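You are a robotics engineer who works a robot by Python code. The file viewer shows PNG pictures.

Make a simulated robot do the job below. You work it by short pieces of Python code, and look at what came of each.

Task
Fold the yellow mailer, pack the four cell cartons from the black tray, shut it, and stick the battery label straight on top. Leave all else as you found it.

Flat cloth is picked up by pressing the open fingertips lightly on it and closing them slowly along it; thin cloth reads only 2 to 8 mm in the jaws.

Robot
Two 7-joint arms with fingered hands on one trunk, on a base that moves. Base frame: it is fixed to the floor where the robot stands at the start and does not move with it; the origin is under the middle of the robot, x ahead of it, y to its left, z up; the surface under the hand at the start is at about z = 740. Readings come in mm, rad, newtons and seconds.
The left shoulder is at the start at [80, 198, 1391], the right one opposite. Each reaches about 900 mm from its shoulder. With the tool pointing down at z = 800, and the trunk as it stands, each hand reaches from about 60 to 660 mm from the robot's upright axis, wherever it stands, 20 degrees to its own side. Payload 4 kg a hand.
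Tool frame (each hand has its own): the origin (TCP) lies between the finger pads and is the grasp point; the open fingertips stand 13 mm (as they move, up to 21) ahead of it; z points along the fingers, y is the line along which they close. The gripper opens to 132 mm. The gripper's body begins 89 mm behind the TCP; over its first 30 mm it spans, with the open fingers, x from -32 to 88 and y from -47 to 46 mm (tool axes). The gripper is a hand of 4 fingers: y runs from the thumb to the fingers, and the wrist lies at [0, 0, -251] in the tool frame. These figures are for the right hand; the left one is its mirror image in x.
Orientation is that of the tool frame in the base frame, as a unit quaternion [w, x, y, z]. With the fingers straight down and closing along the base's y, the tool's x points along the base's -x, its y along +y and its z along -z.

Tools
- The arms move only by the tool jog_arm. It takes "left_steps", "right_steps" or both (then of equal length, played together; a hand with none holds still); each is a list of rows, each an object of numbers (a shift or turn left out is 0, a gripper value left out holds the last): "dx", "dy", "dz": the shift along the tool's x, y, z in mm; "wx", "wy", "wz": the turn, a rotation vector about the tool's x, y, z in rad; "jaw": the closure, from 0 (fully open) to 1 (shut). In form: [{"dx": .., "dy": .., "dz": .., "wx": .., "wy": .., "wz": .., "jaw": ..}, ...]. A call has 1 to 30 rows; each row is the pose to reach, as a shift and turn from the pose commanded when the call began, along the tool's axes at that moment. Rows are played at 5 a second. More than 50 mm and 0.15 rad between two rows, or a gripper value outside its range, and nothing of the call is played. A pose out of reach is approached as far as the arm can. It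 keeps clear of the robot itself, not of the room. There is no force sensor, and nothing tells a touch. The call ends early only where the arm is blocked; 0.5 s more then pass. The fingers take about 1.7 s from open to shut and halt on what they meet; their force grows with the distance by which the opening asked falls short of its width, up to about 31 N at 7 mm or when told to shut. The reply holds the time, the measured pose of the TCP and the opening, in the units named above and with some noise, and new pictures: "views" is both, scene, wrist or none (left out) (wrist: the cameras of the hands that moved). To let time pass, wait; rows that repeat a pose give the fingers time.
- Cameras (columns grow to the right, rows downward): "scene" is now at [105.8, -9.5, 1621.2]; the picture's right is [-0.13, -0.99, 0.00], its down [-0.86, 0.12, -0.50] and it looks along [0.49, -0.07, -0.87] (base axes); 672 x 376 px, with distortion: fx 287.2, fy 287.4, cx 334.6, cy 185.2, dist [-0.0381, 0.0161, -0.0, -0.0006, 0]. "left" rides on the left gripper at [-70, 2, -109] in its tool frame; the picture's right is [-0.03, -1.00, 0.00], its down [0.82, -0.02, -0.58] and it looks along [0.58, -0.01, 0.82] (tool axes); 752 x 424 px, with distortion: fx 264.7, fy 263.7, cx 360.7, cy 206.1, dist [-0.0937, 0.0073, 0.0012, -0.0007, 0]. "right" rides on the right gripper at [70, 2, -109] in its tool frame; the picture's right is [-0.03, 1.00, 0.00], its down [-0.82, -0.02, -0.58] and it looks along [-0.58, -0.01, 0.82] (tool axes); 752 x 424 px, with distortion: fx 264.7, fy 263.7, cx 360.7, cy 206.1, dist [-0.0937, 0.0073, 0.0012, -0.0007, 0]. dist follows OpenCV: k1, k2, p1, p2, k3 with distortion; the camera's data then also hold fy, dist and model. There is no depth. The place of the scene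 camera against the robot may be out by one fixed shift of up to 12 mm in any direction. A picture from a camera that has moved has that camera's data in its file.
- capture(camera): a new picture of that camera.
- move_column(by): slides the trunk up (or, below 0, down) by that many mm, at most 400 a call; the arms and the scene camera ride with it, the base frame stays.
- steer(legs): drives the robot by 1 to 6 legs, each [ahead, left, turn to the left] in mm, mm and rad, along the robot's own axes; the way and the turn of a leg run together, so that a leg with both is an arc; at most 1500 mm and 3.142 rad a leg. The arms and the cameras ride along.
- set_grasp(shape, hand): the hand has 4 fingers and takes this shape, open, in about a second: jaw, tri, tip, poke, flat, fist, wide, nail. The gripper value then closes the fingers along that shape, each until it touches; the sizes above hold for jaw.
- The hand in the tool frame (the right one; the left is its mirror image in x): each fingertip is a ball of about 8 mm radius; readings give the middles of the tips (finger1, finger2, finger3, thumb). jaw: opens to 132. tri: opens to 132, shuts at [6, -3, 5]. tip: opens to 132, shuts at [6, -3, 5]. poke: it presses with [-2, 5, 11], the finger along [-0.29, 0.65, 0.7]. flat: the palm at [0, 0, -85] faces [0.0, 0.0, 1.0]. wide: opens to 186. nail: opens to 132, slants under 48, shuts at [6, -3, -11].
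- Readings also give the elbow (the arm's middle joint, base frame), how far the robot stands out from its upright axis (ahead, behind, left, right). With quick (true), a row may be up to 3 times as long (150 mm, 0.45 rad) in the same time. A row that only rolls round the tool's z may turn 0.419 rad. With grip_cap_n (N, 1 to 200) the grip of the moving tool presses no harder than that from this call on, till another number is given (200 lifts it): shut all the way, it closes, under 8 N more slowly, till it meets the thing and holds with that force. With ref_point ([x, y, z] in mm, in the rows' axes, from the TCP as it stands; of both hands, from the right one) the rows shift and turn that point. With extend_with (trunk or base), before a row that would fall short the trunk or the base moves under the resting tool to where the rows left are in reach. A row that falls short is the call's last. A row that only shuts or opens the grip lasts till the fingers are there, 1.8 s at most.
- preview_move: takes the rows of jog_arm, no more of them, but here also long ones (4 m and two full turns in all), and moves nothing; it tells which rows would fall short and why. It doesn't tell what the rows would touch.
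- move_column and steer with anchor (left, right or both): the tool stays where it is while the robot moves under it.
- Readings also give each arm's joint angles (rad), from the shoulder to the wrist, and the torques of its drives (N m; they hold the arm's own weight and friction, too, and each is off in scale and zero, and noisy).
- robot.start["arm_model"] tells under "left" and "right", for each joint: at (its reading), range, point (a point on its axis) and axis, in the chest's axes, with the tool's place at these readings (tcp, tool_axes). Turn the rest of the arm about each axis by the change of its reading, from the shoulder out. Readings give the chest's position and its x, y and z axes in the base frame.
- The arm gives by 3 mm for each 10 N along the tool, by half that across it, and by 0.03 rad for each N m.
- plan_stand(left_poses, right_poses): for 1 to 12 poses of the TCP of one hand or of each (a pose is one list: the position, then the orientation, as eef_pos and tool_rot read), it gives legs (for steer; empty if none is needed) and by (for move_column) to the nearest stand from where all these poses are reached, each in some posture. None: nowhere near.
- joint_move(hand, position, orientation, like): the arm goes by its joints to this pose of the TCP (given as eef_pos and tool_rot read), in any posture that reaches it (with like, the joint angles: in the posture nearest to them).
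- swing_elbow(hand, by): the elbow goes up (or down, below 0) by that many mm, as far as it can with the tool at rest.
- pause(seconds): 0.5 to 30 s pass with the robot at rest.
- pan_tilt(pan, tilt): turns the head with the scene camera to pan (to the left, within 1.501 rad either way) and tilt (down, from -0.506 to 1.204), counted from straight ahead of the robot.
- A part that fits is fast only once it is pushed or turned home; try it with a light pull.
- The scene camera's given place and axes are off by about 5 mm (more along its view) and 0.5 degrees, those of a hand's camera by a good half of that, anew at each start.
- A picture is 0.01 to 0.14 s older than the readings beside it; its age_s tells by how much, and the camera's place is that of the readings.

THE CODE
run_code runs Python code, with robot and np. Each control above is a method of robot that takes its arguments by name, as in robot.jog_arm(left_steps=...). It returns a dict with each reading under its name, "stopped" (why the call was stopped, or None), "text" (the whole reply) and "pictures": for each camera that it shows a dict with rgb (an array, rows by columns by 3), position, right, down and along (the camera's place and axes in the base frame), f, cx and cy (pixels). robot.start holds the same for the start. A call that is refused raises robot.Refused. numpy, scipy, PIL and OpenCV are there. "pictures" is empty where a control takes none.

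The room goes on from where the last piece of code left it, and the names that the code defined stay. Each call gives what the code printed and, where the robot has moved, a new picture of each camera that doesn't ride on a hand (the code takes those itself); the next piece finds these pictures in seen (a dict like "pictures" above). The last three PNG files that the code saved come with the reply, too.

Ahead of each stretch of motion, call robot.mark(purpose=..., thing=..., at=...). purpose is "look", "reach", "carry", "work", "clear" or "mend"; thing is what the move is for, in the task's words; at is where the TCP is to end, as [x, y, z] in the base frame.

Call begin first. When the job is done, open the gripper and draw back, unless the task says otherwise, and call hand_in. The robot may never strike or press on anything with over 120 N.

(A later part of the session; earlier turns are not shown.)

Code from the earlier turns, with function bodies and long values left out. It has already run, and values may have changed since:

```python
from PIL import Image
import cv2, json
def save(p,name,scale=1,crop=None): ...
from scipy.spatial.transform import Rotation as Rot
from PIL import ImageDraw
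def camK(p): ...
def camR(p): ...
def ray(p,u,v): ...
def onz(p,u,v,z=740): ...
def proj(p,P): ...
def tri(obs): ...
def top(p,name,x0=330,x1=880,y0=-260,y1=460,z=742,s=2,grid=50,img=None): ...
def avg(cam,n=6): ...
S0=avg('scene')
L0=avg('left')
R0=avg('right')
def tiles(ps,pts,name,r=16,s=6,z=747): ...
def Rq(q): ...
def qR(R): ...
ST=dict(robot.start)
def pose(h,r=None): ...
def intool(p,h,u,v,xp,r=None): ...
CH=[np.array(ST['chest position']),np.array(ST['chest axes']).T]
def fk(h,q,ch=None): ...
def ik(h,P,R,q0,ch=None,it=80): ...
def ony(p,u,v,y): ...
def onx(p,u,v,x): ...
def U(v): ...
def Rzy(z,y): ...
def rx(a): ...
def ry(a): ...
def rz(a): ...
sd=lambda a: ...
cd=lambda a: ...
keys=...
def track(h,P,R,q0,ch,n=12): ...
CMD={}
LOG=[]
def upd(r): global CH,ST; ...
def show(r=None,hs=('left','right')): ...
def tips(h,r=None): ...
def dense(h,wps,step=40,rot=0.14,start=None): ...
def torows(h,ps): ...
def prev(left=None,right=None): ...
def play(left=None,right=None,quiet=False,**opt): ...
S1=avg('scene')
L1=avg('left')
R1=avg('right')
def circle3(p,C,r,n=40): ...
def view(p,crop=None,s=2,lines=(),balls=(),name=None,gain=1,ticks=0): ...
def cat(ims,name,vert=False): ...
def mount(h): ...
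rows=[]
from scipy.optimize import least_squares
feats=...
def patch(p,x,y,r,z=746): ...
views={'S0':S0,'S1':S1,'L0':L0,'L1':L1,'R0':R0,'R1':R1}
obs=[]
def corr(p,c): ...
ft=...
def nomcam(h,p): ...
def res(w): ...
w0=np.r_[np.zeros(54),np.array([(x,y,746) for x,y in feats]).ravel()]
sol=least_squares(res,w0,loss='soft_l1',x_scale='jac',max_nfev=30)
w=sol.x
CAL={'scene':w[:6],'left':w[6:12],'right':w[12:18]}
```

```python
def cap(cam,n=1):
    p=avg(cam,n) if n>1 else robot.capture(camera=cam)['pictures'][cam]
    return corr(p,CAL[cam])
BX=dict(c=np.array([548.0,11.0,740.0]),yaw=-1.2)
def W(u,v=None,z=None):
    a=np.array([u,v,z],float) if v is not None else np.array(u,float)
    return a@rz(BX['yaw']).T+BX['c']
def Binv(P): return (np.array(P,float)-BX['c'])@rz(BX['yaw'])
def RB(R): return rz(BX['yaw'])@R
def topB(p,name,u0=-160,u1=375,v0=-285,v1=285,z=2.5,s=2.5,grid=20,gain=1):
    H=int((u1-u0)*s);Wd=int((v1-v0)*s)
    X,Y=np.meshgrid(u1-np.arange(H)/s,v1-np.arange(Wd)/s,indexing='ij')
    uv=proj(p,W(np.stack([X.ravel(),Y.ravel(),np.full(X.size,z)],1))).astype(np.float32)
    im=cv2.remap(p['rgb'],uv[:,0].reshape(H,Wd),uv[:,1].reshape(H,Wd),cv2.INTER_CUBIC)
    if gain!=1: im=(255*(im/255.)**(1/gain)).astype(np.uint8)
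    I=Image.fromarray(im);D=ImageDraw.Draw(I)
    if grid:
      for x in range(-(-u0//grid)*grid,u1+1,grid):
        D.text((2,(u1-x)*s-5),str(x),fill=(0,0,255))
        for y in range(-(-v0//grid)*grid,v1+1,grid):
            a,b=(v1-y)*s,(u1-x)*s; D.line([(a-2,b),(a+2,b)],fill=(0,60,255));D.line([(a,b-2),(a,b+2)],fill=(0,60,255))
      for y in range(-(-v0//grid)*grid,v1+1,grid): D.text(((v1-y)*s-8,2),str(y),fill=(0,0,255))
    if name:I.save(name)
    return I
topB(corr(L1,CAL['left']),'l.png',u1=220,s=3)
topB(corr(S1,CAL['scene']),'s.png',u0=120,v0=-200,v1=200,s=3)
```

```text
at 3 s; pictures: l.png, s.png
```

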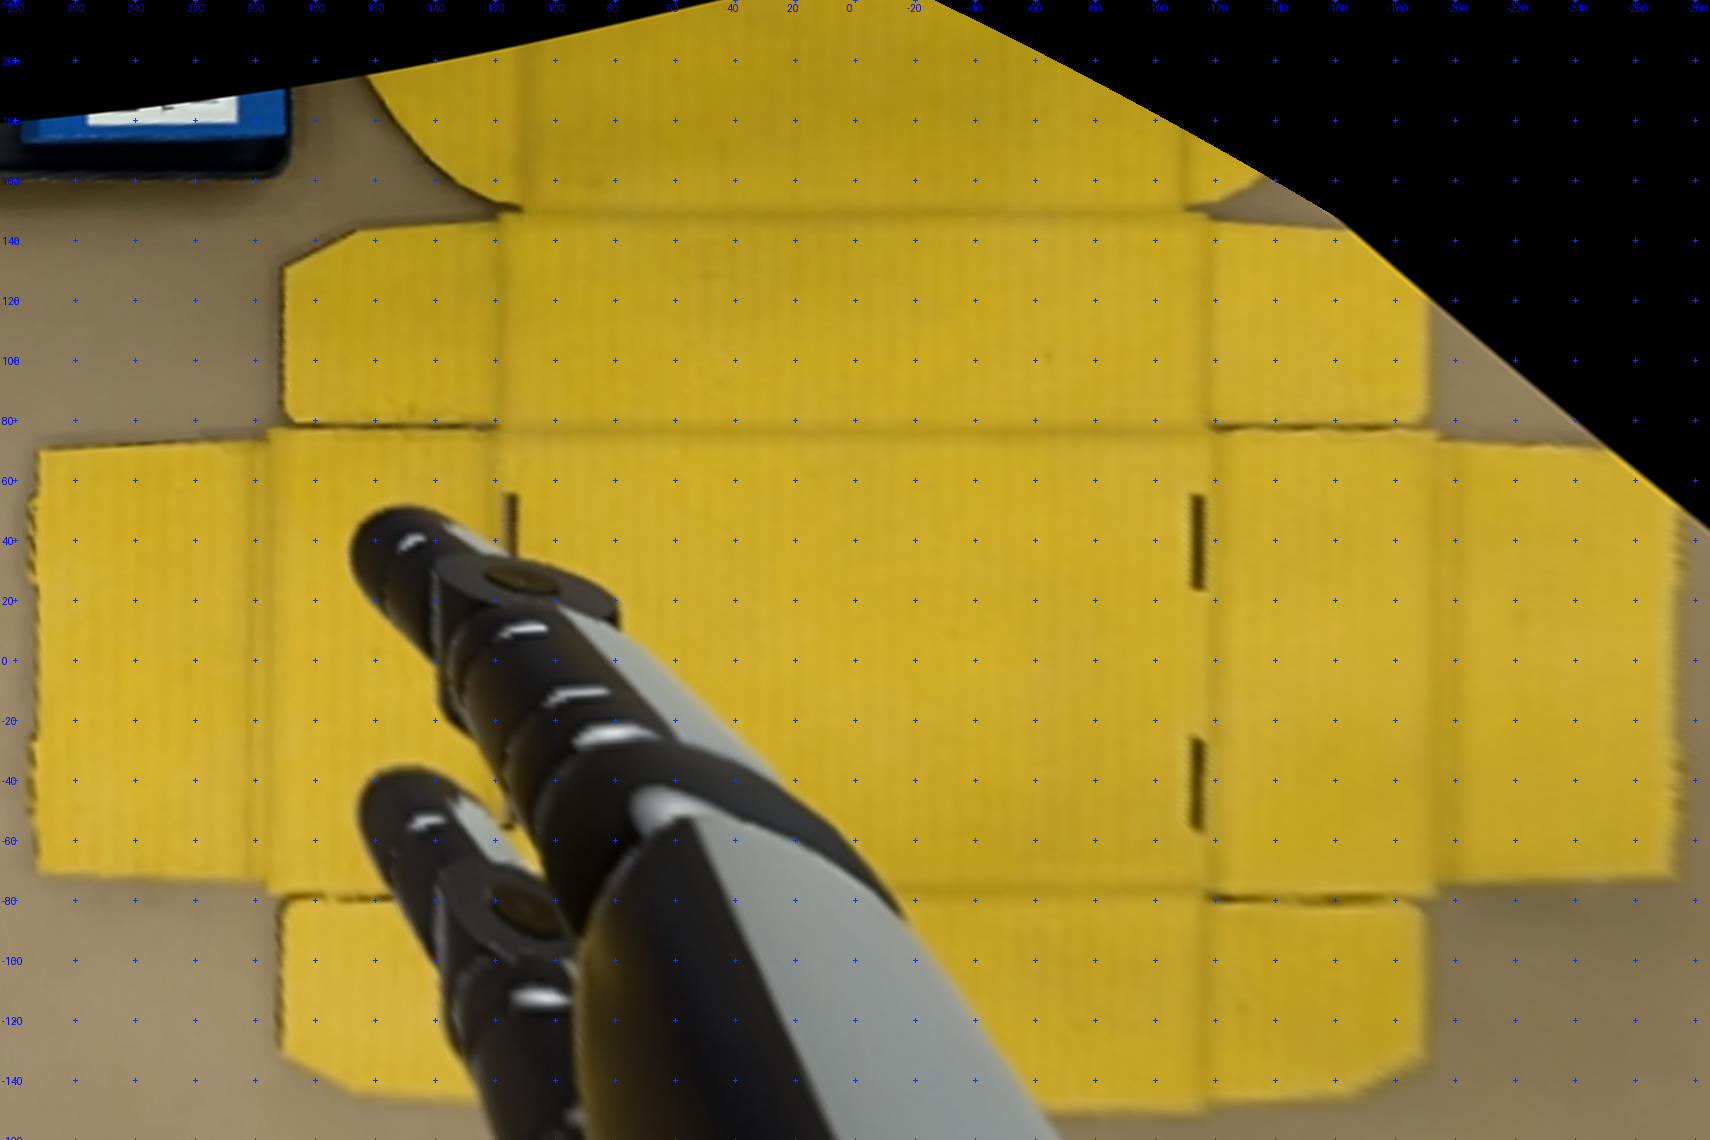

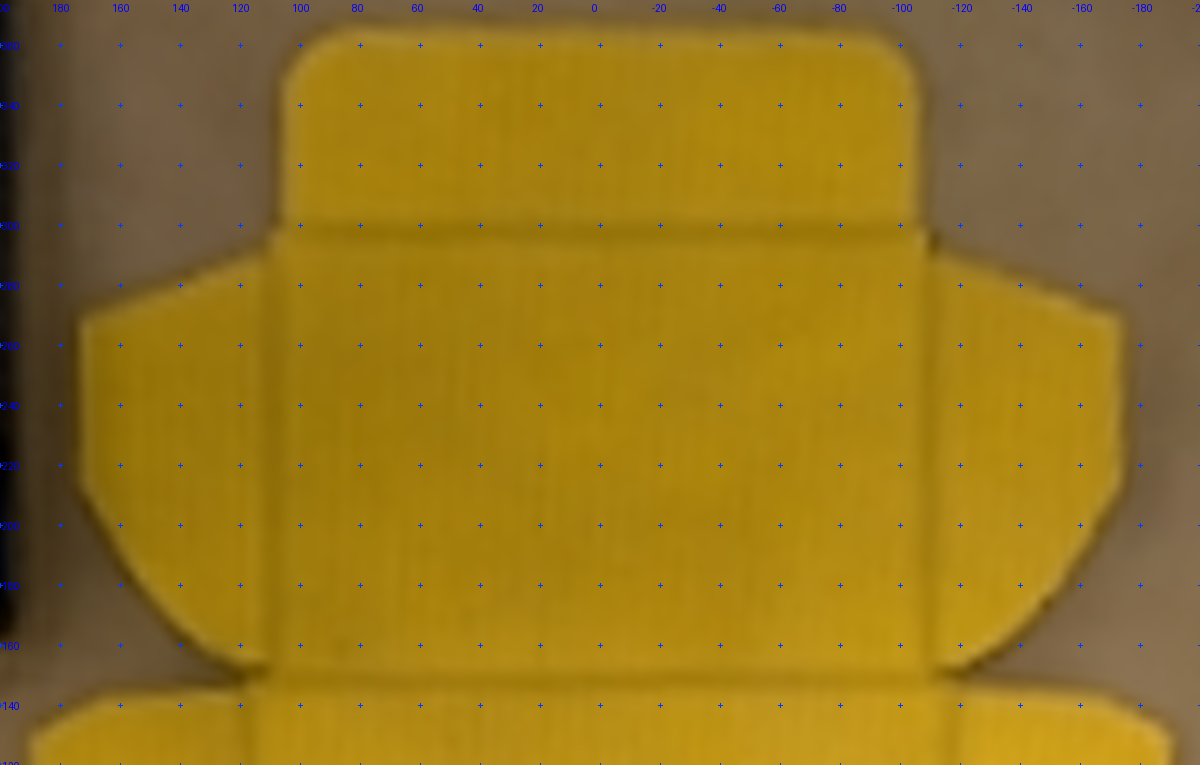

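```python
def campose(h,n=8):
    ps=[robot.capture(camera=h)['pictures'][h] for i in range(n)]
    o,M=MNT[h];Rs=Rot.from_matrix([camR(p).T@M for p in ps]).mean().as_matrix()
    return np.mean([p['position'] for p in ps],0)-Rs@o,Rs
MNT={'left':(np.array([-70,1.6,-109.]),np.array([[-.027,-1,-.001],[.8155,-.0215,-.578],[.578,-.016,.816]])),'right':(np.array([70,1.6,-109.]),np.array([[-.026,1,.001],[-.8155,-.0205,-.5785],[-.5785,-.016,.8155]]))}
for h in ('left','right'): CMD[h]=campose(h,10);print(h,CMD[h])
robot.mark(purpose='reach',thing='yellow mailer',at=[790,-170,790])
r=robot.set_grasp(shape='nail',hand='right');upd(r);show()
for dz in (-110,-180,-240):
    ch=[CH[0]+[0,0,dz],CH[1]];print(dz)
    for k,(h,P,R) in {'tuck':('right',W(315,-85,12),Rzy((0,sd(20),-cd(20)),(0,1,0))),'dust':('right',W(240,-150,12),Rzy((0,sd(20),-cd(20)),(0,1,0))),
      'hold':('left',W(0,20,18),Rzy((sd(35),0,-cd(35)),(0,-1,0))),'hold2':('left',W(10,60,16),Rzy((0,-sd(20),-cd(20)),(0,-1,0))),'front':keys['R front nail'],'side':keys['R side nail'],'sidein':keys['R side in']}.items():
        q0=np.array(ST[h+'_joint angles']);
        if h=='left': q0[6]-=3.1
        q,e,ea=track(h,P,R,q0,ch);print(f' {k:7s}',q.round(2),round(e,1),round(ea,2),fk(h,q,ch)[2][3].round())
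save(cap('right'),'r.png',1.5)
```

```text
left (array([638.591, 343.707, 910.504]), array([[-1.   , -0.005, -0.003],
       [-0.005,  1.   ,  0.   ],
       [ 0.003,  0.   , -1.   ]]))
right (array([ 530.8  , -305.656,  975.636]), array([[-1.   , -0.007, -0.004],
       [-0.007,  1.   ,  0.002],
       [ 0.004,  0.002, -1.   ]]))
t 3.9 stopped: None chest [188.5, 1.4, 1386.0]
left [635.4 342.  910.8]  err [-3.2 -1.7  0.3] [-0.  -0.2 -0. ] w 131.9 jaw 
   tips [[-17.8, 74.4, 4.6], [17.9, 73.9, 5.8], [17.2, -74.5, 5.6], [-18.2, -73.8, 4.8]] 
   q [0.368, -0.124, 0.668, 1.37, 0.962, -2.471, 2.164] tq [-0.47, 9.23, 11.48, 7.46, 0.22, 0.13, -0.07] elb [355.1, 235.0, 1094.1]
right [ 528.5 -305.6  974.4]  err [-2.3  0.1 -1.2] [ 0.  -0.1  0.1] w 131.8 nail 
   tips [[18.5, 74.5, 5.0], [-19.2, 73.9, 5.0], [-17.5, -74.1, 5.2], [17.0, -73.8, 5.4]] 
   q [0.403, -0.696, 1.117, 1.627, 1.895, 2.808, -0.079] tq [1.07, 1.89, 7.15, 8.11, 0.19, -0.07, -0.01] elb [259.7, -193.2, 1121.3]
-110
 tuck    [-0.07  0.93 -0.34  0.98  2.83  1.87  1.04] 41.2 0.06 [ 524. -178. 1055.]
 dust    [ 0.07  0.57 -0.01  1.04  2.83  1.99  0.86] 0.0 0.0 [ 479. -210. 1013.]
 hold    [-0.89 -0.57  0.37  1.89 -0.02 -1.55 -0.2 ] 0.0 0.0 [209. 268. 963.]
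 hold2   [-0.15 -0.47  0.65  1.58  1.07 -2.11 -0.64] 0.0 0.0 [256. 201. 968.]
 front   [-1.26 -0.76  0.33  2.14  2.18  1.95  0.6 ] 0.0 0.0 [ 221. -343.  987.]
 side    [ 0.44 -0.36  0.5   1.66  2.48  2.52  0.24] 0.0 0.0 [ 269. -196.  958.]
 sidein  [-0.6  -0.28  0.55  1.56  1.67  2.71  0.91] 0.0 0.0 [ 295. -177.  962.]
-180
 tuck    [-0.05  1.02 -0.33  0.94  2.83  1.97  1.  ] 11.0 0.02 [ 545. -181. 1012.]
 dust    [0.07 0.48 0.21 1.11 2.67 2.29 0.76] 0.0 0.0 [ 480. -210.  951.]
 hold    [-0.89 -0.63  0.51  2.02  0.1  -1.8  -0.19] 0.0 0.0 [213. 263. 899.]
 hold2   [-0.15 -0.57  0.91  1.59  1.25 -2.37 -0.42] 0.0 0.0 [264. 199. 918.]
 front   [-1.26 -0.86  0.53  2.24  2.    2.24  0.37] 0.0 0.0 [ 223. -336.  926.]
 side    [ 0.44 -0.55  0.93  1.55  2.23  2.83  0.01] 0.0 0.0 [ 275. -199.  921.]
 sidein  [-0.6  -0.58  1.2   1.25  1.55  2.83  0.78] 0.0 0.0 [ 297. -176.  950.]
-240
 tuck    [-0.04  0.88  0.09  0.78  2.76  2.12  0.95] 0.0 0.0 [ 555. -182.  972.]
 dust    [0.07 0.43 0.42 1.09 2.51 2.53 0.64] 0.0 0.0 [ 488. -210.  911.]
 hold    [-0.89 -0.65  0.65  2.08  0.22 -2.04 -0.15] 0.0 0.0 [224. 249. 844.]
 hold2   [-0.15 -0.69  1.2   1.52  1.41 -2.56 -0.24] 0.0 0.0 [273. 198. 888.]
 front   [-1.26 -0.99  0.82  2.23  1.81  2.5   0.14] 0.0 0.0 [ 227. -323.  882.]
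 side    [ 0.44 -0.82  1.48  1.27  2.23  2.83  0.01] 0.0 0.0 [ 275. -199.  921.]
 sidein  [-0.6  -0.77  1.62  1.03  1.55  2.83  0.77] 5.1 0.01 [ 295. -177.  942.]
at 4 s; pictures: scene, r.png
```

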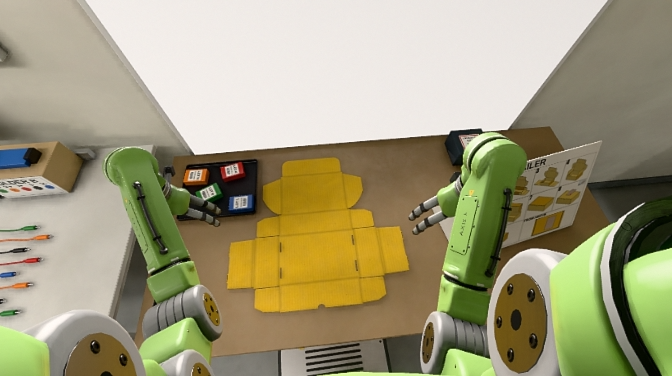

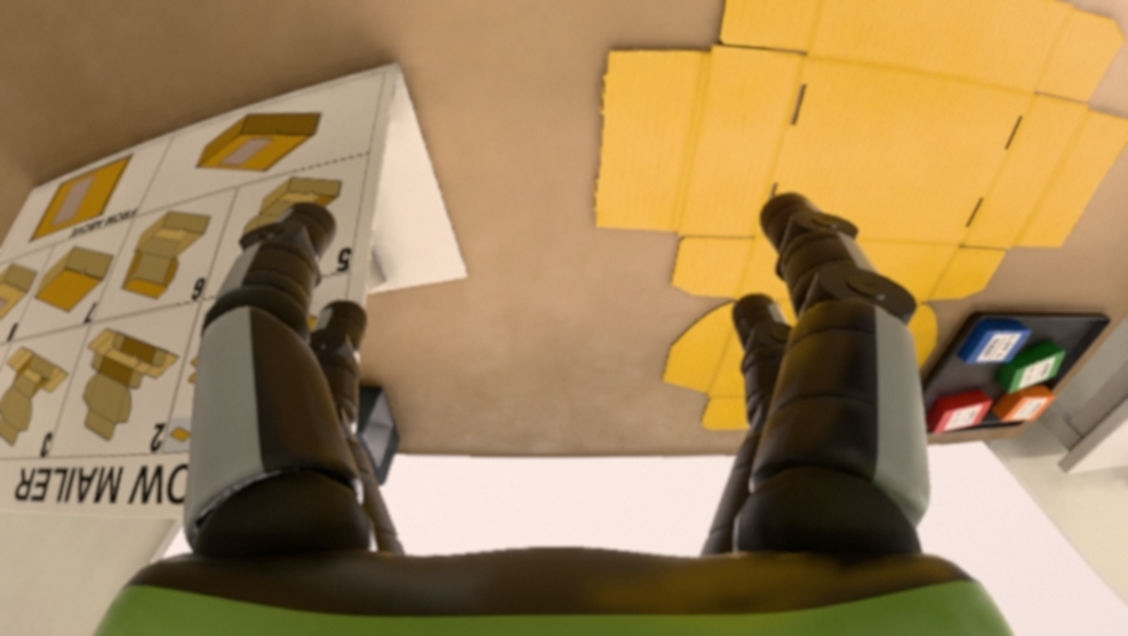

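```python
pp=np.array([robot.capture(camera='left')['pictures']['left']['position'] for i in range(8)]);print(pp.mean(0),pp.std(0))
for h in ('left','right'): CMD[h]=campose(h,10);print(h,CMD[h][0])
RH1=RB(Rzy((sd(35),0,-cd(35)),(0,-1,0)))
RN1=RB(Rzy((0,sd(15),-cd(15)),(0,1,0)))
Lp=dense('left',[((600,190,930),Rzy((sd(12),0,-cd(12)),(1,0,0)),0.3),(W(0,0,25+45+130),RH1,0.6)])
Rp=dense('right',[(W(240,-165,60+130),RN1,0.66)],step=15)
print(len(Lp),len(Rp));prev(Lp,Rp)
```

```text
[ 705.8  346.  1021.2] [0. 0. 0.]
left [635.738 344.242 912.242]
right [ 528.561 -305.428  976.44 ]
24 20
left hand would fall short: row 24 (row 24: joint 3, 7 at its end (1 is at the shoulder); short by 8.0 mm and 2.845 rad; another posture of the arm reaches the last pose; with extend_with the robot looks for a place from which the rows are in reach)
left fingertips at the last pose, as now bent (base frame): [[535.0, -64.0, 926.0], [564.0, -64.0, 947.0], [567.0, 84.0, 947.0], [538.0, 84.0, 926.0]]
right fingertips at the last pose, as now bent (base frame): [[768.0, -86.0, 944.0], [804.0, -87.0, 944.0], [801.0, -230.0, 906.0], [765.0, -229.0, 906.0]]
at 4 s; pictures: scene
```

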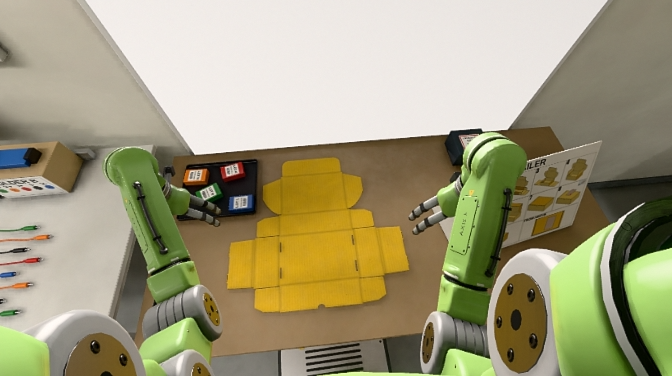

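```python
def torows(h,ps):
    P0,R0=CMD[h];rows=[];wp=np.zeros(3)
    for P,R,j in ps:
        d=R0.T@(P-P0);w=Rot.from_matrix(R0.T@R).as_rotvec();a=np.linalg.norm(w)
        if a>2:
            w2=w*(a-2*np.pi)/a
            if np.linalg.norm(w2-wp)<np.linalg.norm(w-wp): w=w2
        wp=w
        rows.append(dict(dx=float(d[0]),dy=float(d[1]),dz=float(d[2]),wx=float(w[0]),wy=float(w[1]),wz=float(w[2]),jaw=float(np.clip(j,0,1))))
    return rows
CMD['left']=(np.array([636.5,343.2,911.1]),CMD['left'][1]);CMD['right']=(np.array([529.3,-305.5,975.6]),CMD['right'][1])
prev(Lp,Rp)
```

```text
every row is in reach
left fingertips at the last pose, as now bent (base frame): [[534.0, -63.0, 927.0], [564.0, -63.0, 948.0], [566.0, 85.0, 948.0], [537.0, 85.0, 927.0]]
right fingertips at the last pose, as now bent (base frame): [[767.0, -86.0, 945.0], [803.0, -87.0, 945.0], [800.0, -230.0, 907.0], [764.0, -229.0, 907.0]]
at 4 s; pictures: scene
```

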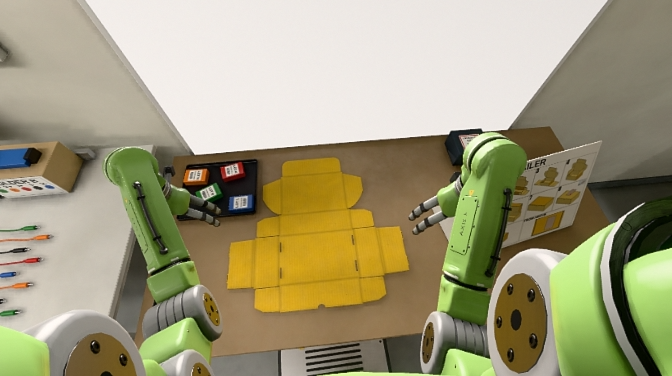

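```python
robot.mark(purpose='reach',thing='yellow mailer',at=W(240,-165,60).round().tolist())
r=play(Lp,Rp,views='wrist')
for h in ('left','right'):
    p=r['pictures'][h];P,R=pose(h,r);print(h,R.T@(p['position']-P),camR(p)@R)
S2=cap('scene')
z0=ST['chest position'][2]
r=robot.move_column(by=-130);upd(r)
for h in CMD: CMD[h]=(CMD[h][0]+[0,0,-130],CMD[h][1])
show()
L2=cap('left');R2=cap('right');save(L2,'l.png',2);save(R2,'r.png',2)
```

```text
t 9.9 stopped: None chest [189.2, -0.0, 1386.0]
left [545.8  10.1 940.4]  err [-2.2 -0.9  0.4] [-0.2  0.1 -0.1] w 52.9 jaw 
   tips [[-18.1, 34.3, 4.7], [18.6, 34.4, 5.1], [18.1, -35.2, 4.9], [-18.2, -35.6, 4.8]] 
   q [-0.946, -0.466, 0.297, 2.131, 0.133, -1.892, -0.136] tq [-0.49, 2.65, 7.34, 6.98, -0.26, 0.12, -0.07] elb [225.6, 253.9, 1063.2]
right [ 782.6 -159.7  930.3]  err [-1.9 -0.7  0.3] [-0.1  0.2  0.1] w 43.3 nail 
   tips [[18.0, 30.2, -10.9], [-18.0, 30.3, -10.7], [-17.6, -29.4, -10.7], [18.6, -30.8, -10.8]] 
   q [0.059, 0.337, 0.527, 0.915, 2.615, 2.225, 0.798] tq [1.15, 10.03, 9.3, 8.68, 0.37, 0.15, -0.03] elb [476.3, -206.3, 1145.7]
left [ -68.062    2.093 -109.329] [[-0.025 -1.    -0.001]
 [ 0.814 -0.019 -0.58 ]
 [ 0.58  -0.015  0.814]]
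right [  68.958    1.622 -110.645] [[-0.025  1.     0.001]
 [-0.815 -0.02  -0.58 ]
 [-0.579 -0.016  0.815]]
t 11.9 stopped: None chest [188.3, 0.6, 1256.1]
left [546.8  10.1 813.1]  err [-1.2 -0.9  3.1] [-0.  -0.   0.1] w 52.9 jaw 
   tips [[-18.1, 34.3, 4.7], [18.6, 34.4, 5.1], [18.1, -35.2, 4.9], [-18.2, -35.6, 4.8]] 
   q [-0.946, -0.422, 0.227, 2.169, 0.143, -1.913, -0.133] tq [-0.68, 3.22, 6.94, 7.07, -0.38, 0.25, -0.05] elb [226.7, 254.6, 931.4]
right [ 783.6 -160.   801.1]  err [-0.9 -1.   1.1] [-0.1  0.   0. ] w 43.3 nail 
   tips [[18.0, 30.2, -10.9], [-18.0, 30.3, -10.7], [-17.6, -29.4, -10.7], [18.6, -30.8, -10.8]] 
   q [0.059, 0.339, 0.525, 0.915, 2.613, 2.227, 0.798] tq [1.23, 10.49, 8.73, 7.96, 0.54, 0.08, 0.09] elb [473.4, -208.8, 1017.4]
at 12 s; pictures: scene, l.png, r.png
```

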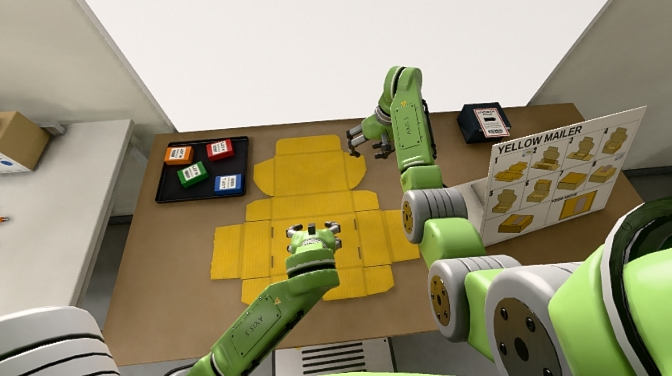

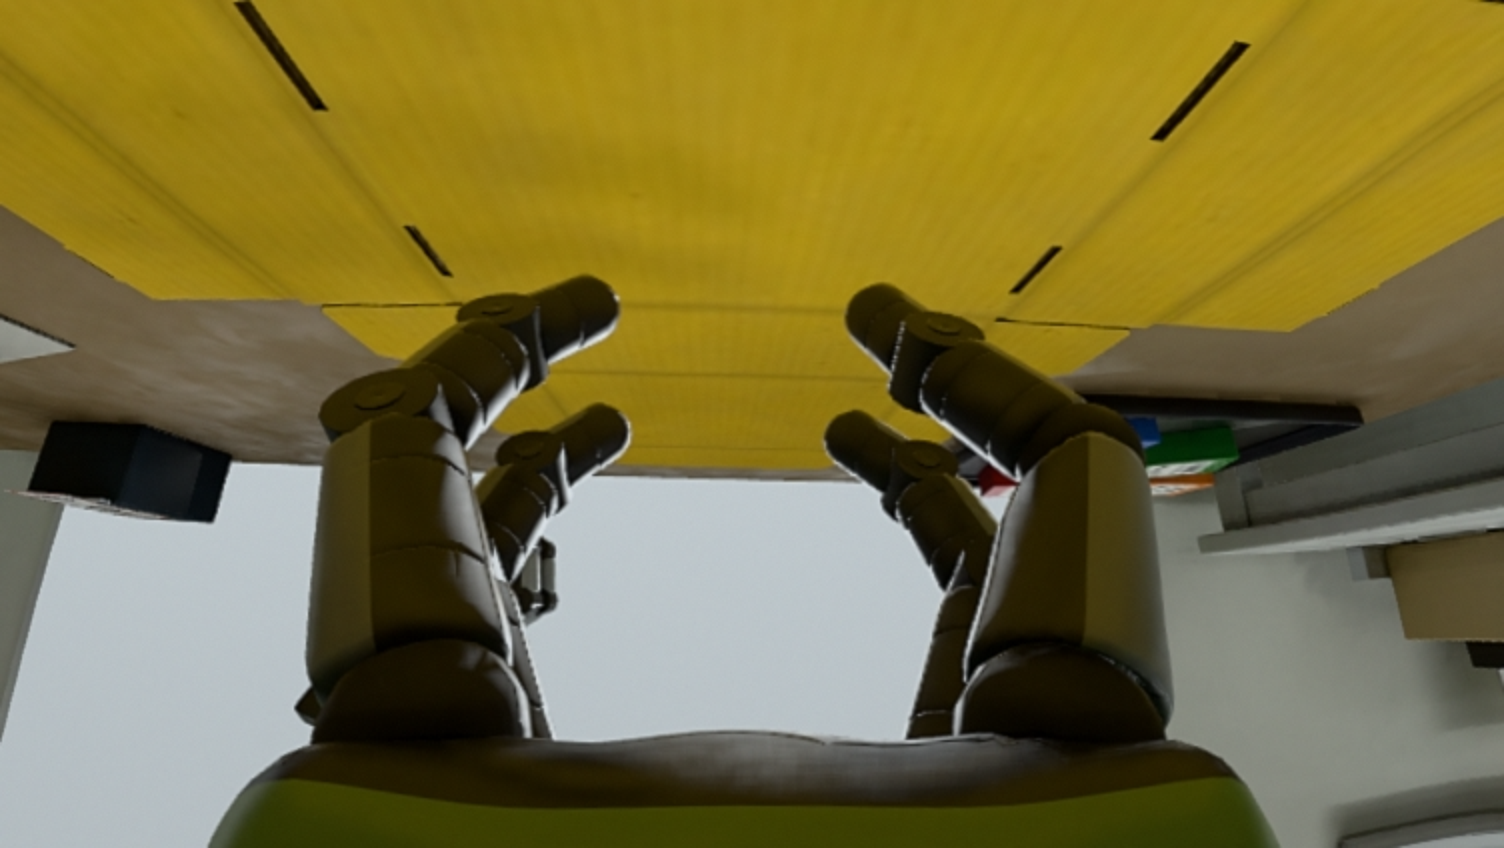

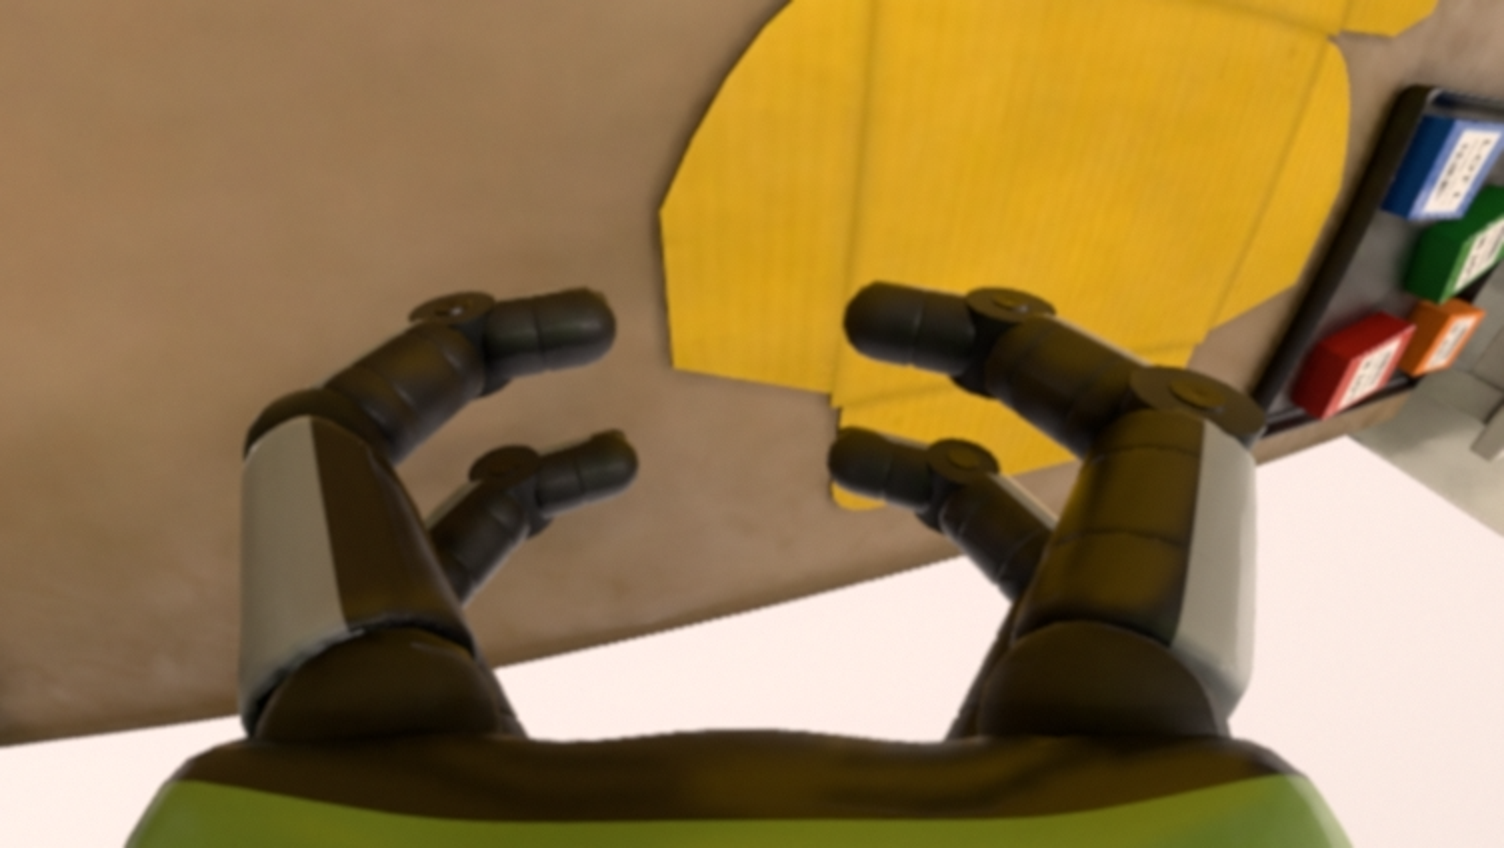

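```python
S3=cap('scene')
def planeview(p,O,a,b,ra,rb,s,name=None,gain=1,grid=0):
    A,B=np.meshgrid(np.arange(ra[0],ra[1],1/s),np.arange(rb[1],rb[0],-1/s))
    P=np.array(O,float)+A.ravel()[:,None]*np.array(a,float)+B.ravel()[:,None]*np.array(b,float)
    uv=proj(p,P).astype(np.float32);im=cv2.remap(p['rgb'],uv[:,0].reshape(A.shape),uv[:,1].reshape(A.shape),cv2.INTER_CUBIC)
    if gain!=1: im=(255*(im/255.)**(1/gain)).astype(np.uint8)
    I=Image.fromarray(im);D=ImageDraw.Draw(I)
    if grid:
        for x in range(-(-ra[0]//grid)*grid,ra[1],grid):
            D.text(((x-ra[0])*s-6,2),str(x),fill=(0,0,255))
            for y in range(-(-rb[0]//grid)*grid,rb[1],grid):
                X,Y=(x-ra[0])*s,(rb[1]-y)*s;D.line([(X-2,Y),(X+2,Y)],fill=(0,120,255));D.line([(X,Y-2),(X,Y+2)],fill=(0,120,255))
        for y in range(-(-rb[0]//grid)*grid,rb[1],grid):D.text((2,(rb[1]-y)*s-5),str(y),fill=(0,0,255))
    if name:I.save(name)
    return I
BLc=onz(corr(R1,CAL['right']),530/2,81/2,740);print(BLc)
ca=U(np.array([537,-833,744])-[470,-416,744]);cb=U([148,29,263])
planeview(S3,[470,-418,740],ca,cb,(-10,440),(-10,320),2.6,'s.png')
P,R=pose('right');o,M=MNT['right'];Pc=R2['position']
Rr=camR(corr(R2,-CAL['right'])).T@M;Pr=corr(R2,-CAL['right'])['position']-Rr@o
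cat([planeview(R2,Pr+Rr[:,0]*x,Rr[:,1],-Rr[:,2],(-80,80),(-15,75),8,gain=2,grid=10) for x in (18,-18)],'r.png',True)
```

```text
[ 474.139 -417.95   740.   ]
at 12 s; pictures: s.png, r.png
```

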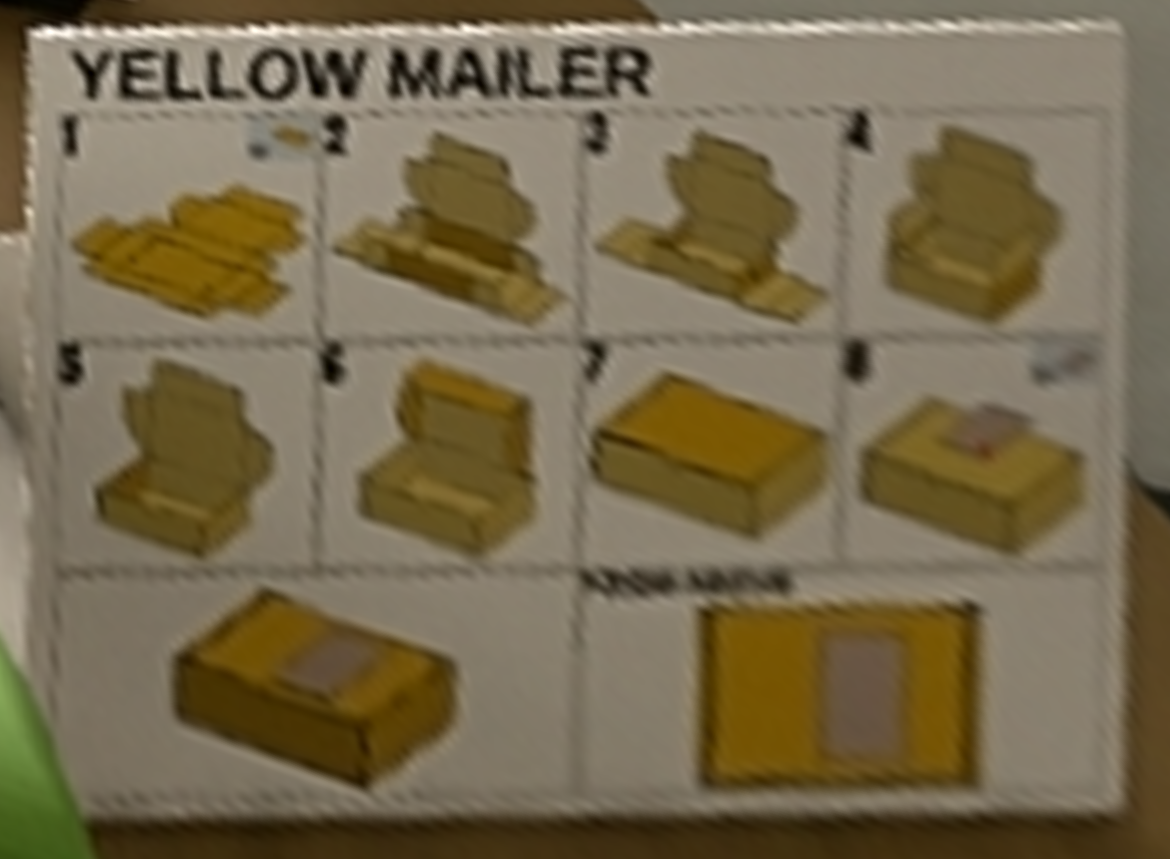

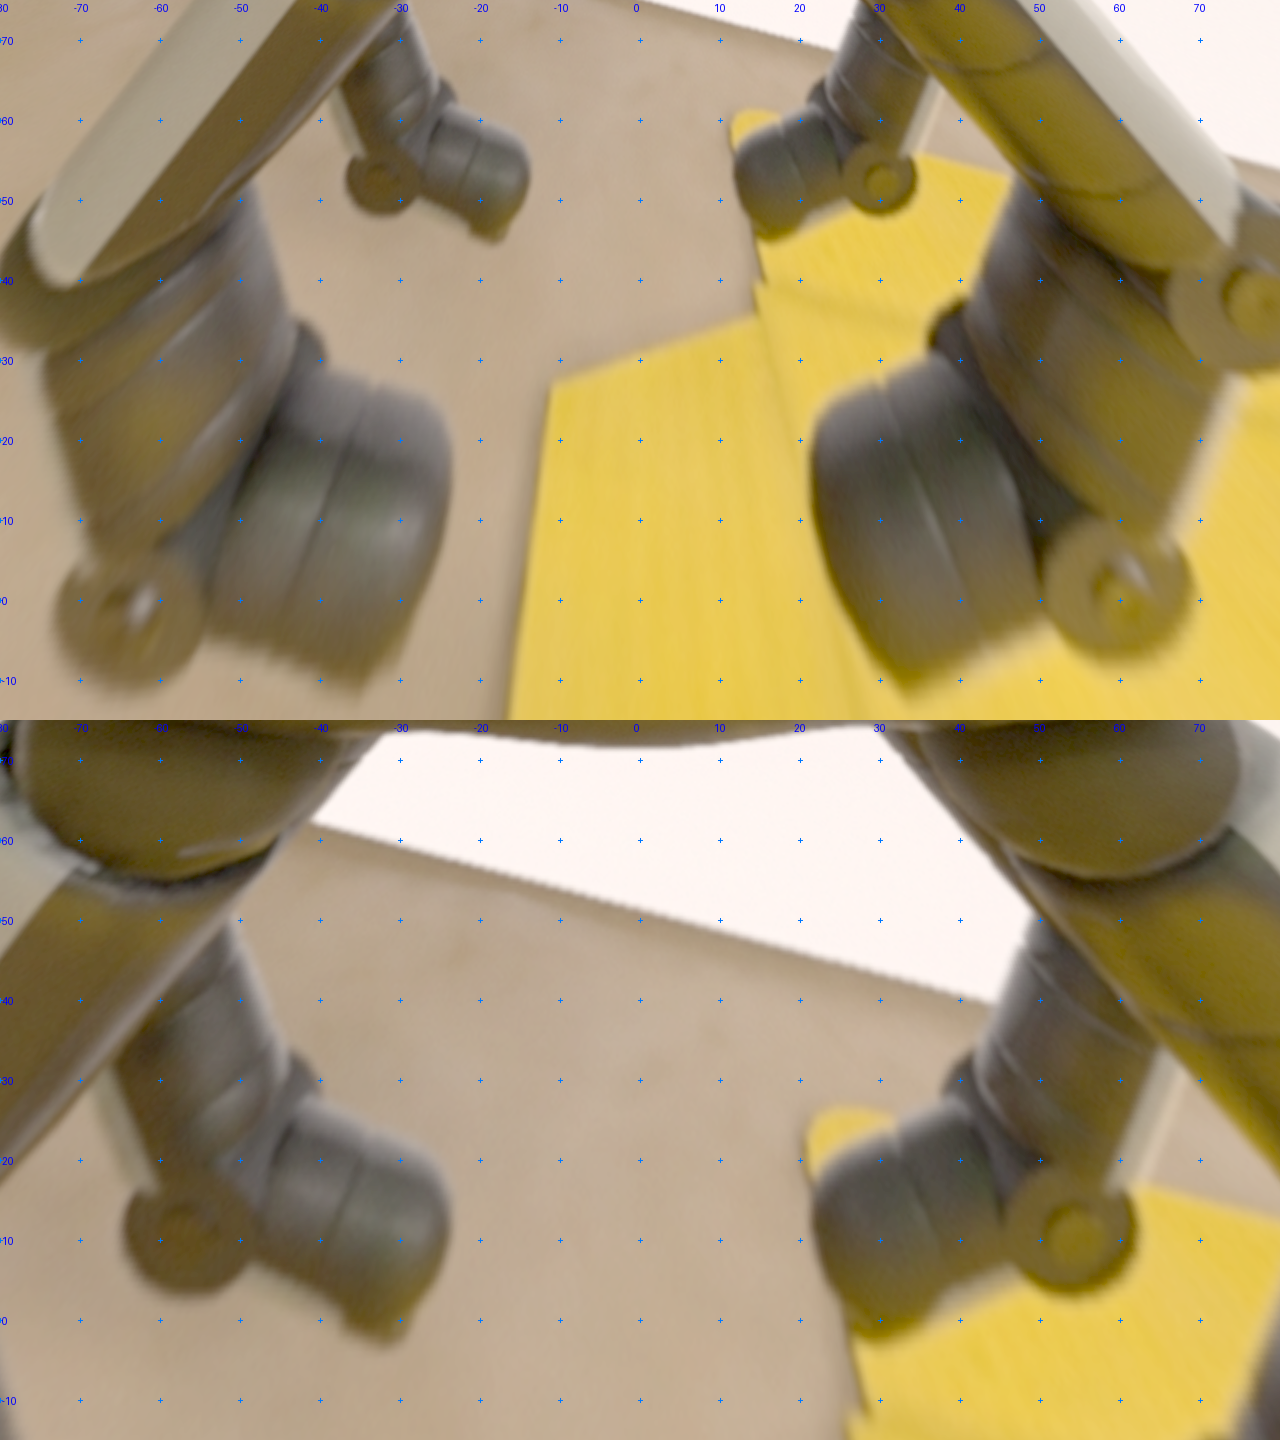

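```python
def capC(h):
    p=robot.capture(camera=h)['pictures'][h];q=dict(p);o,M=MNT[h];P,R=CMD[h]
    q['position']=P+R@o;q['right'],q['down'],q['along']=M@R.T
    return corr(q,CAL[h])
MNT['left']=(MNT['left'][0],np.array([[-.026,-1,-.001],[.815,-.0205,-.579],[.579,-.0155,.815]]))
MNT['right']=(MNT['right'][0],np.array([[-.025,1,.001],[-.815,-.0205,-.579],[-.579,-.0155,.815]]))
for h in CMD: CMD[h]=(CMD[h][0]+[-1.0,-0.7,0.8],CMD[h][1])
topB(capC('left'),'l.png',u0=-80,u1=160,v0=-200,v1=200,s=3.5,gain=1.3)
topB(capC('right'),'r.png',u0=140,u1=380,v0=-220,v1=130,s=3.5)
```

```text
at 12 s; pictures: l.png, r.png
```

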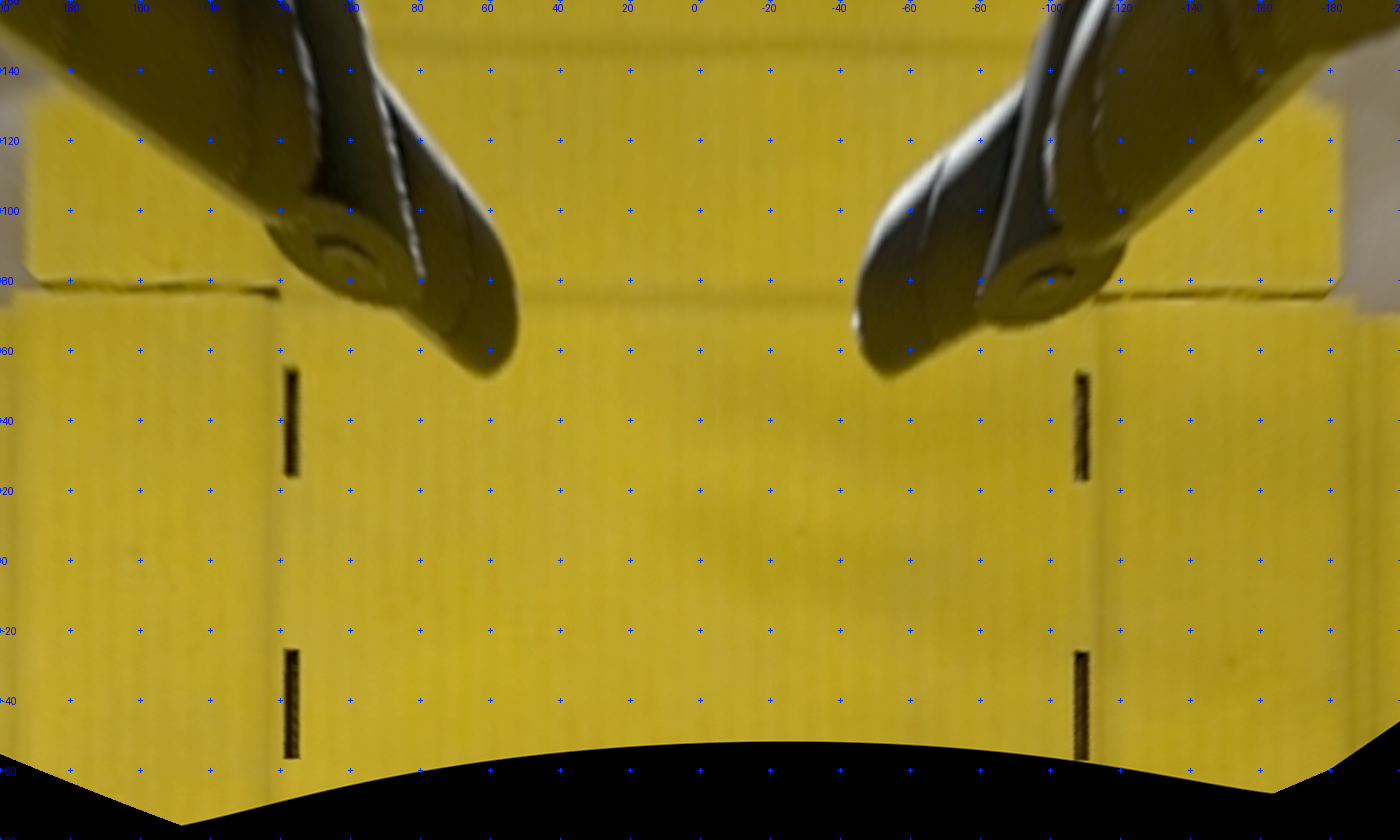

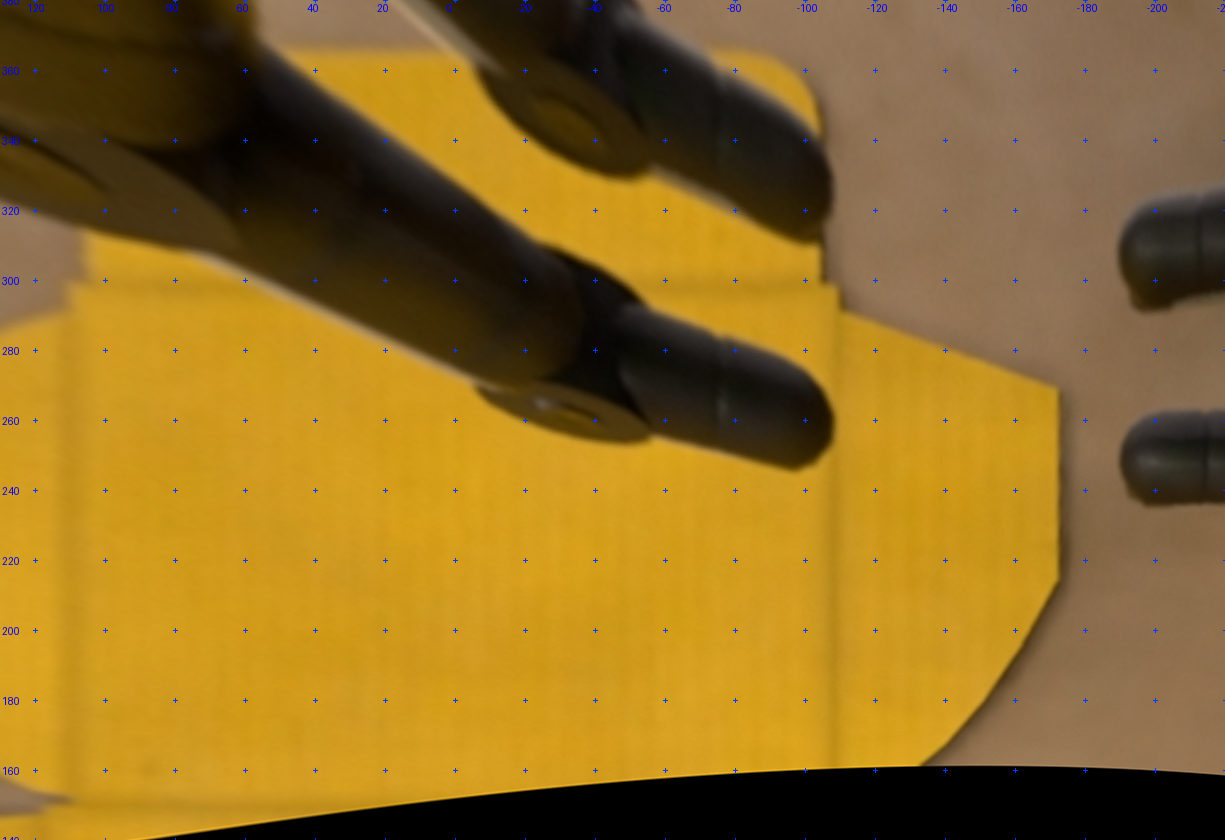

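```python
robot.mark(purpose='reach',thing='yellow mailer',at=W(241.5,-153,7).round().tolist())
Lp=dense('left',[(W(0,0,34),None,None,20),(W(0,0,20),None,None,5)])
Rp=dense('right',[(W(241.5,-153,16),None,None,24),(W(241.5,-153,7),None,None,3)])
r=play(Lp,Rp)
print(Binv(tips('left')),Binv(tips('right')))
def handview(h,name=None,x=-18,ra=(-80,80),rb=(-30,50),s=6,gain=1.6):
    p=robot.capture(camera=h)['pictures'][h];q=dict(p);o,M=MNT[h];q['position']=o;q['right'],q['down'],q['along']=M;q=corr(q,CAL[h])
    return planeview(q,(x,0,0),(0,1,0),(0,0,-1),ra,rb,s,name,gain,10)
def raw(h,name=None,s=1.5,crop=None,gain=1,**k):
    p=cap(h);I=view(p,crop,s,gain=gain,**k)
    if name:I.save(name)
    return I
raw('right','r.png',5,(220,100,500,270))
```

```text
t 13.4 stopped: None chest [188.2, 0.2, 1257.4]
left [547.1  11.  767.3]  err [-0.9  0.   7.3] [-0.3 -0.2  0.3] w 53.6 jaw 
   tips [[-18.2, 32.8, 4.6], [18.6, 34.4, 5.1], [18.1, -35.2, 4.9], [-18.2, -35.6, 4.8]] 
   q [-0.941, -0.412, 0.159, 2.077, 0.051, -1.724, -0.152] tq [-1.06, -0.73, 1.98, 1.68, 1.54, 0.2, -0.04] elb [223.4, 258.8, 930.3]
right [ 786.3 -147.5  747.1]  err [ 0.1 -0.5  0.1] [-0.1  0.   0. ] w 43.3 nail 
   tips [[18.0, 30.2, -10.9], [-18.0, 30.3, -10.7], [-17.6, -29.4, -10.7], [18.6, -30.8, -10.8]] 
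   q [0.035, 0.405, 0.37, 0.855, 2.742, 1.995, 0.916] tq [0.91, 10.21, 8.55, 8.53, 0.44, 0.13, 0.03] elb [478.9, -204.9, 1008.2]
[[-12.978 -32.95   13.231]
 [ 17.399 -34.3    34.027]
 [ 16.557  35.295  33.533]
 [-13.175  35.448  12.705]] [[ 223.556 -127.123   25.431]
 [ 259.556 -126.944   25.242]
 [ 259.195 -184.625    9.844]
 [ 222.996 -186.034    9.602]]
at 13 s; pictures: scene, r.png
```

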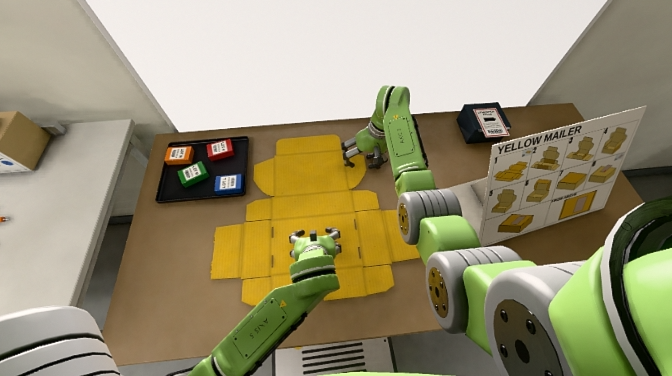

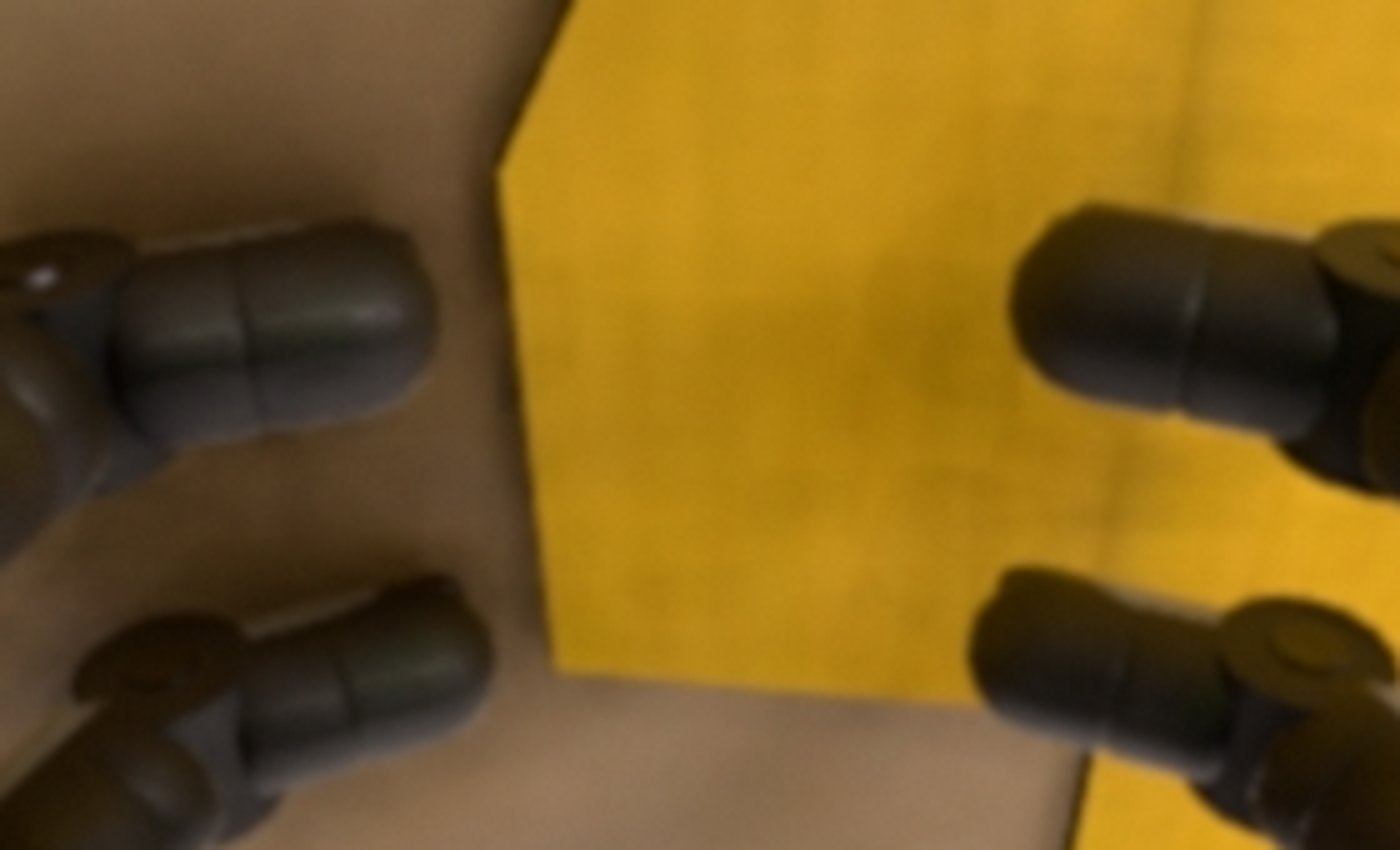

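```python
def force(h,r1,r0):
    p,R,pts,ax=fk(h,r1[h+'_joint angles']);J=np.cross(ax,(p-pts)/1000.)
    d=np.array(r1[h+'_joint torques'])-np.array(r0[h+'_joint torques'])
    w=np.array([1,1,1,1,2,2,2.]);return -np.linalg.lstsq(J*w[:,None],d*w,rcond=None)[0]
rfree=LOG[-1]
robot.mark(purpose='work',thing='yellow mailer',at=W(241.5,-141,4).round().tolist())
r=play(None,dense('right',[(W(241.5,-152,3.5),None,None,3)]));print(force('right',r,rfree),Binv(tips('right')))
r=play(None,dense('right',[(W(241.5,-142,3.5),None,None,2.5)]));print(force('right',r,rfree),Binv(tips('right')))
raw('right','r.png',5,(220,100,500,270))
```

```text
t 14.2 stopped: None chest [187.2, 0.7, 1256.7]
right [ 786.1 -146.2  743.7]  err [-0.2 -0.2  0.2] [-0.5  0.   0. ] w 43.3 nail 
   tips [[18.0, 30.2, -10.9], [-18.0, 30.3, -10.7], [-17.6, -29.4, -10.7], [18.6, -30.8, -10.8]] 
   q [0.031, 0.412, 0.361, 0.85, 2.744, 1.984, 0.923] tq [0.89, 8.77, 7.21, 6.67, 0.36, 0.1, 0.0] elb [479.2, -203.5, 1006.4]
[ 0.16  -0.266  3.22 ] [[ 223.327 -125.678   21.813]
 [ 259.327 -125.501   21.625]
 [ 258.968 -183.306    6.701]
 [ 222.769 -184.717    6.467]]
t 15.5 stopped: None chest [187.9, -0.5, 1256.3]
right [ 785.9 -138.7  745.1]  err [-0.6 -2.7  1.6] [-0.5 -0.1  0.1] w 46.9 nail 
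   tips [[18.0, 30.2, -10.9], [-18.0, 30.3, -10.7], [-18.2, -30.5, -11.1], [18.0, -32.0, -10.2]] 
   q [0.014, 0.41, 0.363, 0.853, 2.74, 1.984, 0.939] tq [-0.73, 8.9, 7.22, 6.38, 1.37, 0.59, 0.08] elb [476.6, -198.7, 1007.9]
[ 0.347 -3.824  3.   ] [[ 222.884 -118.216   23.174]
 [ 258.883 -117.976   23.066]
 [ 259.261 -176.944    8.253]
 [ 223.066 -178.265    6.945]]
at 15 s; pictures: scene, r.png
```

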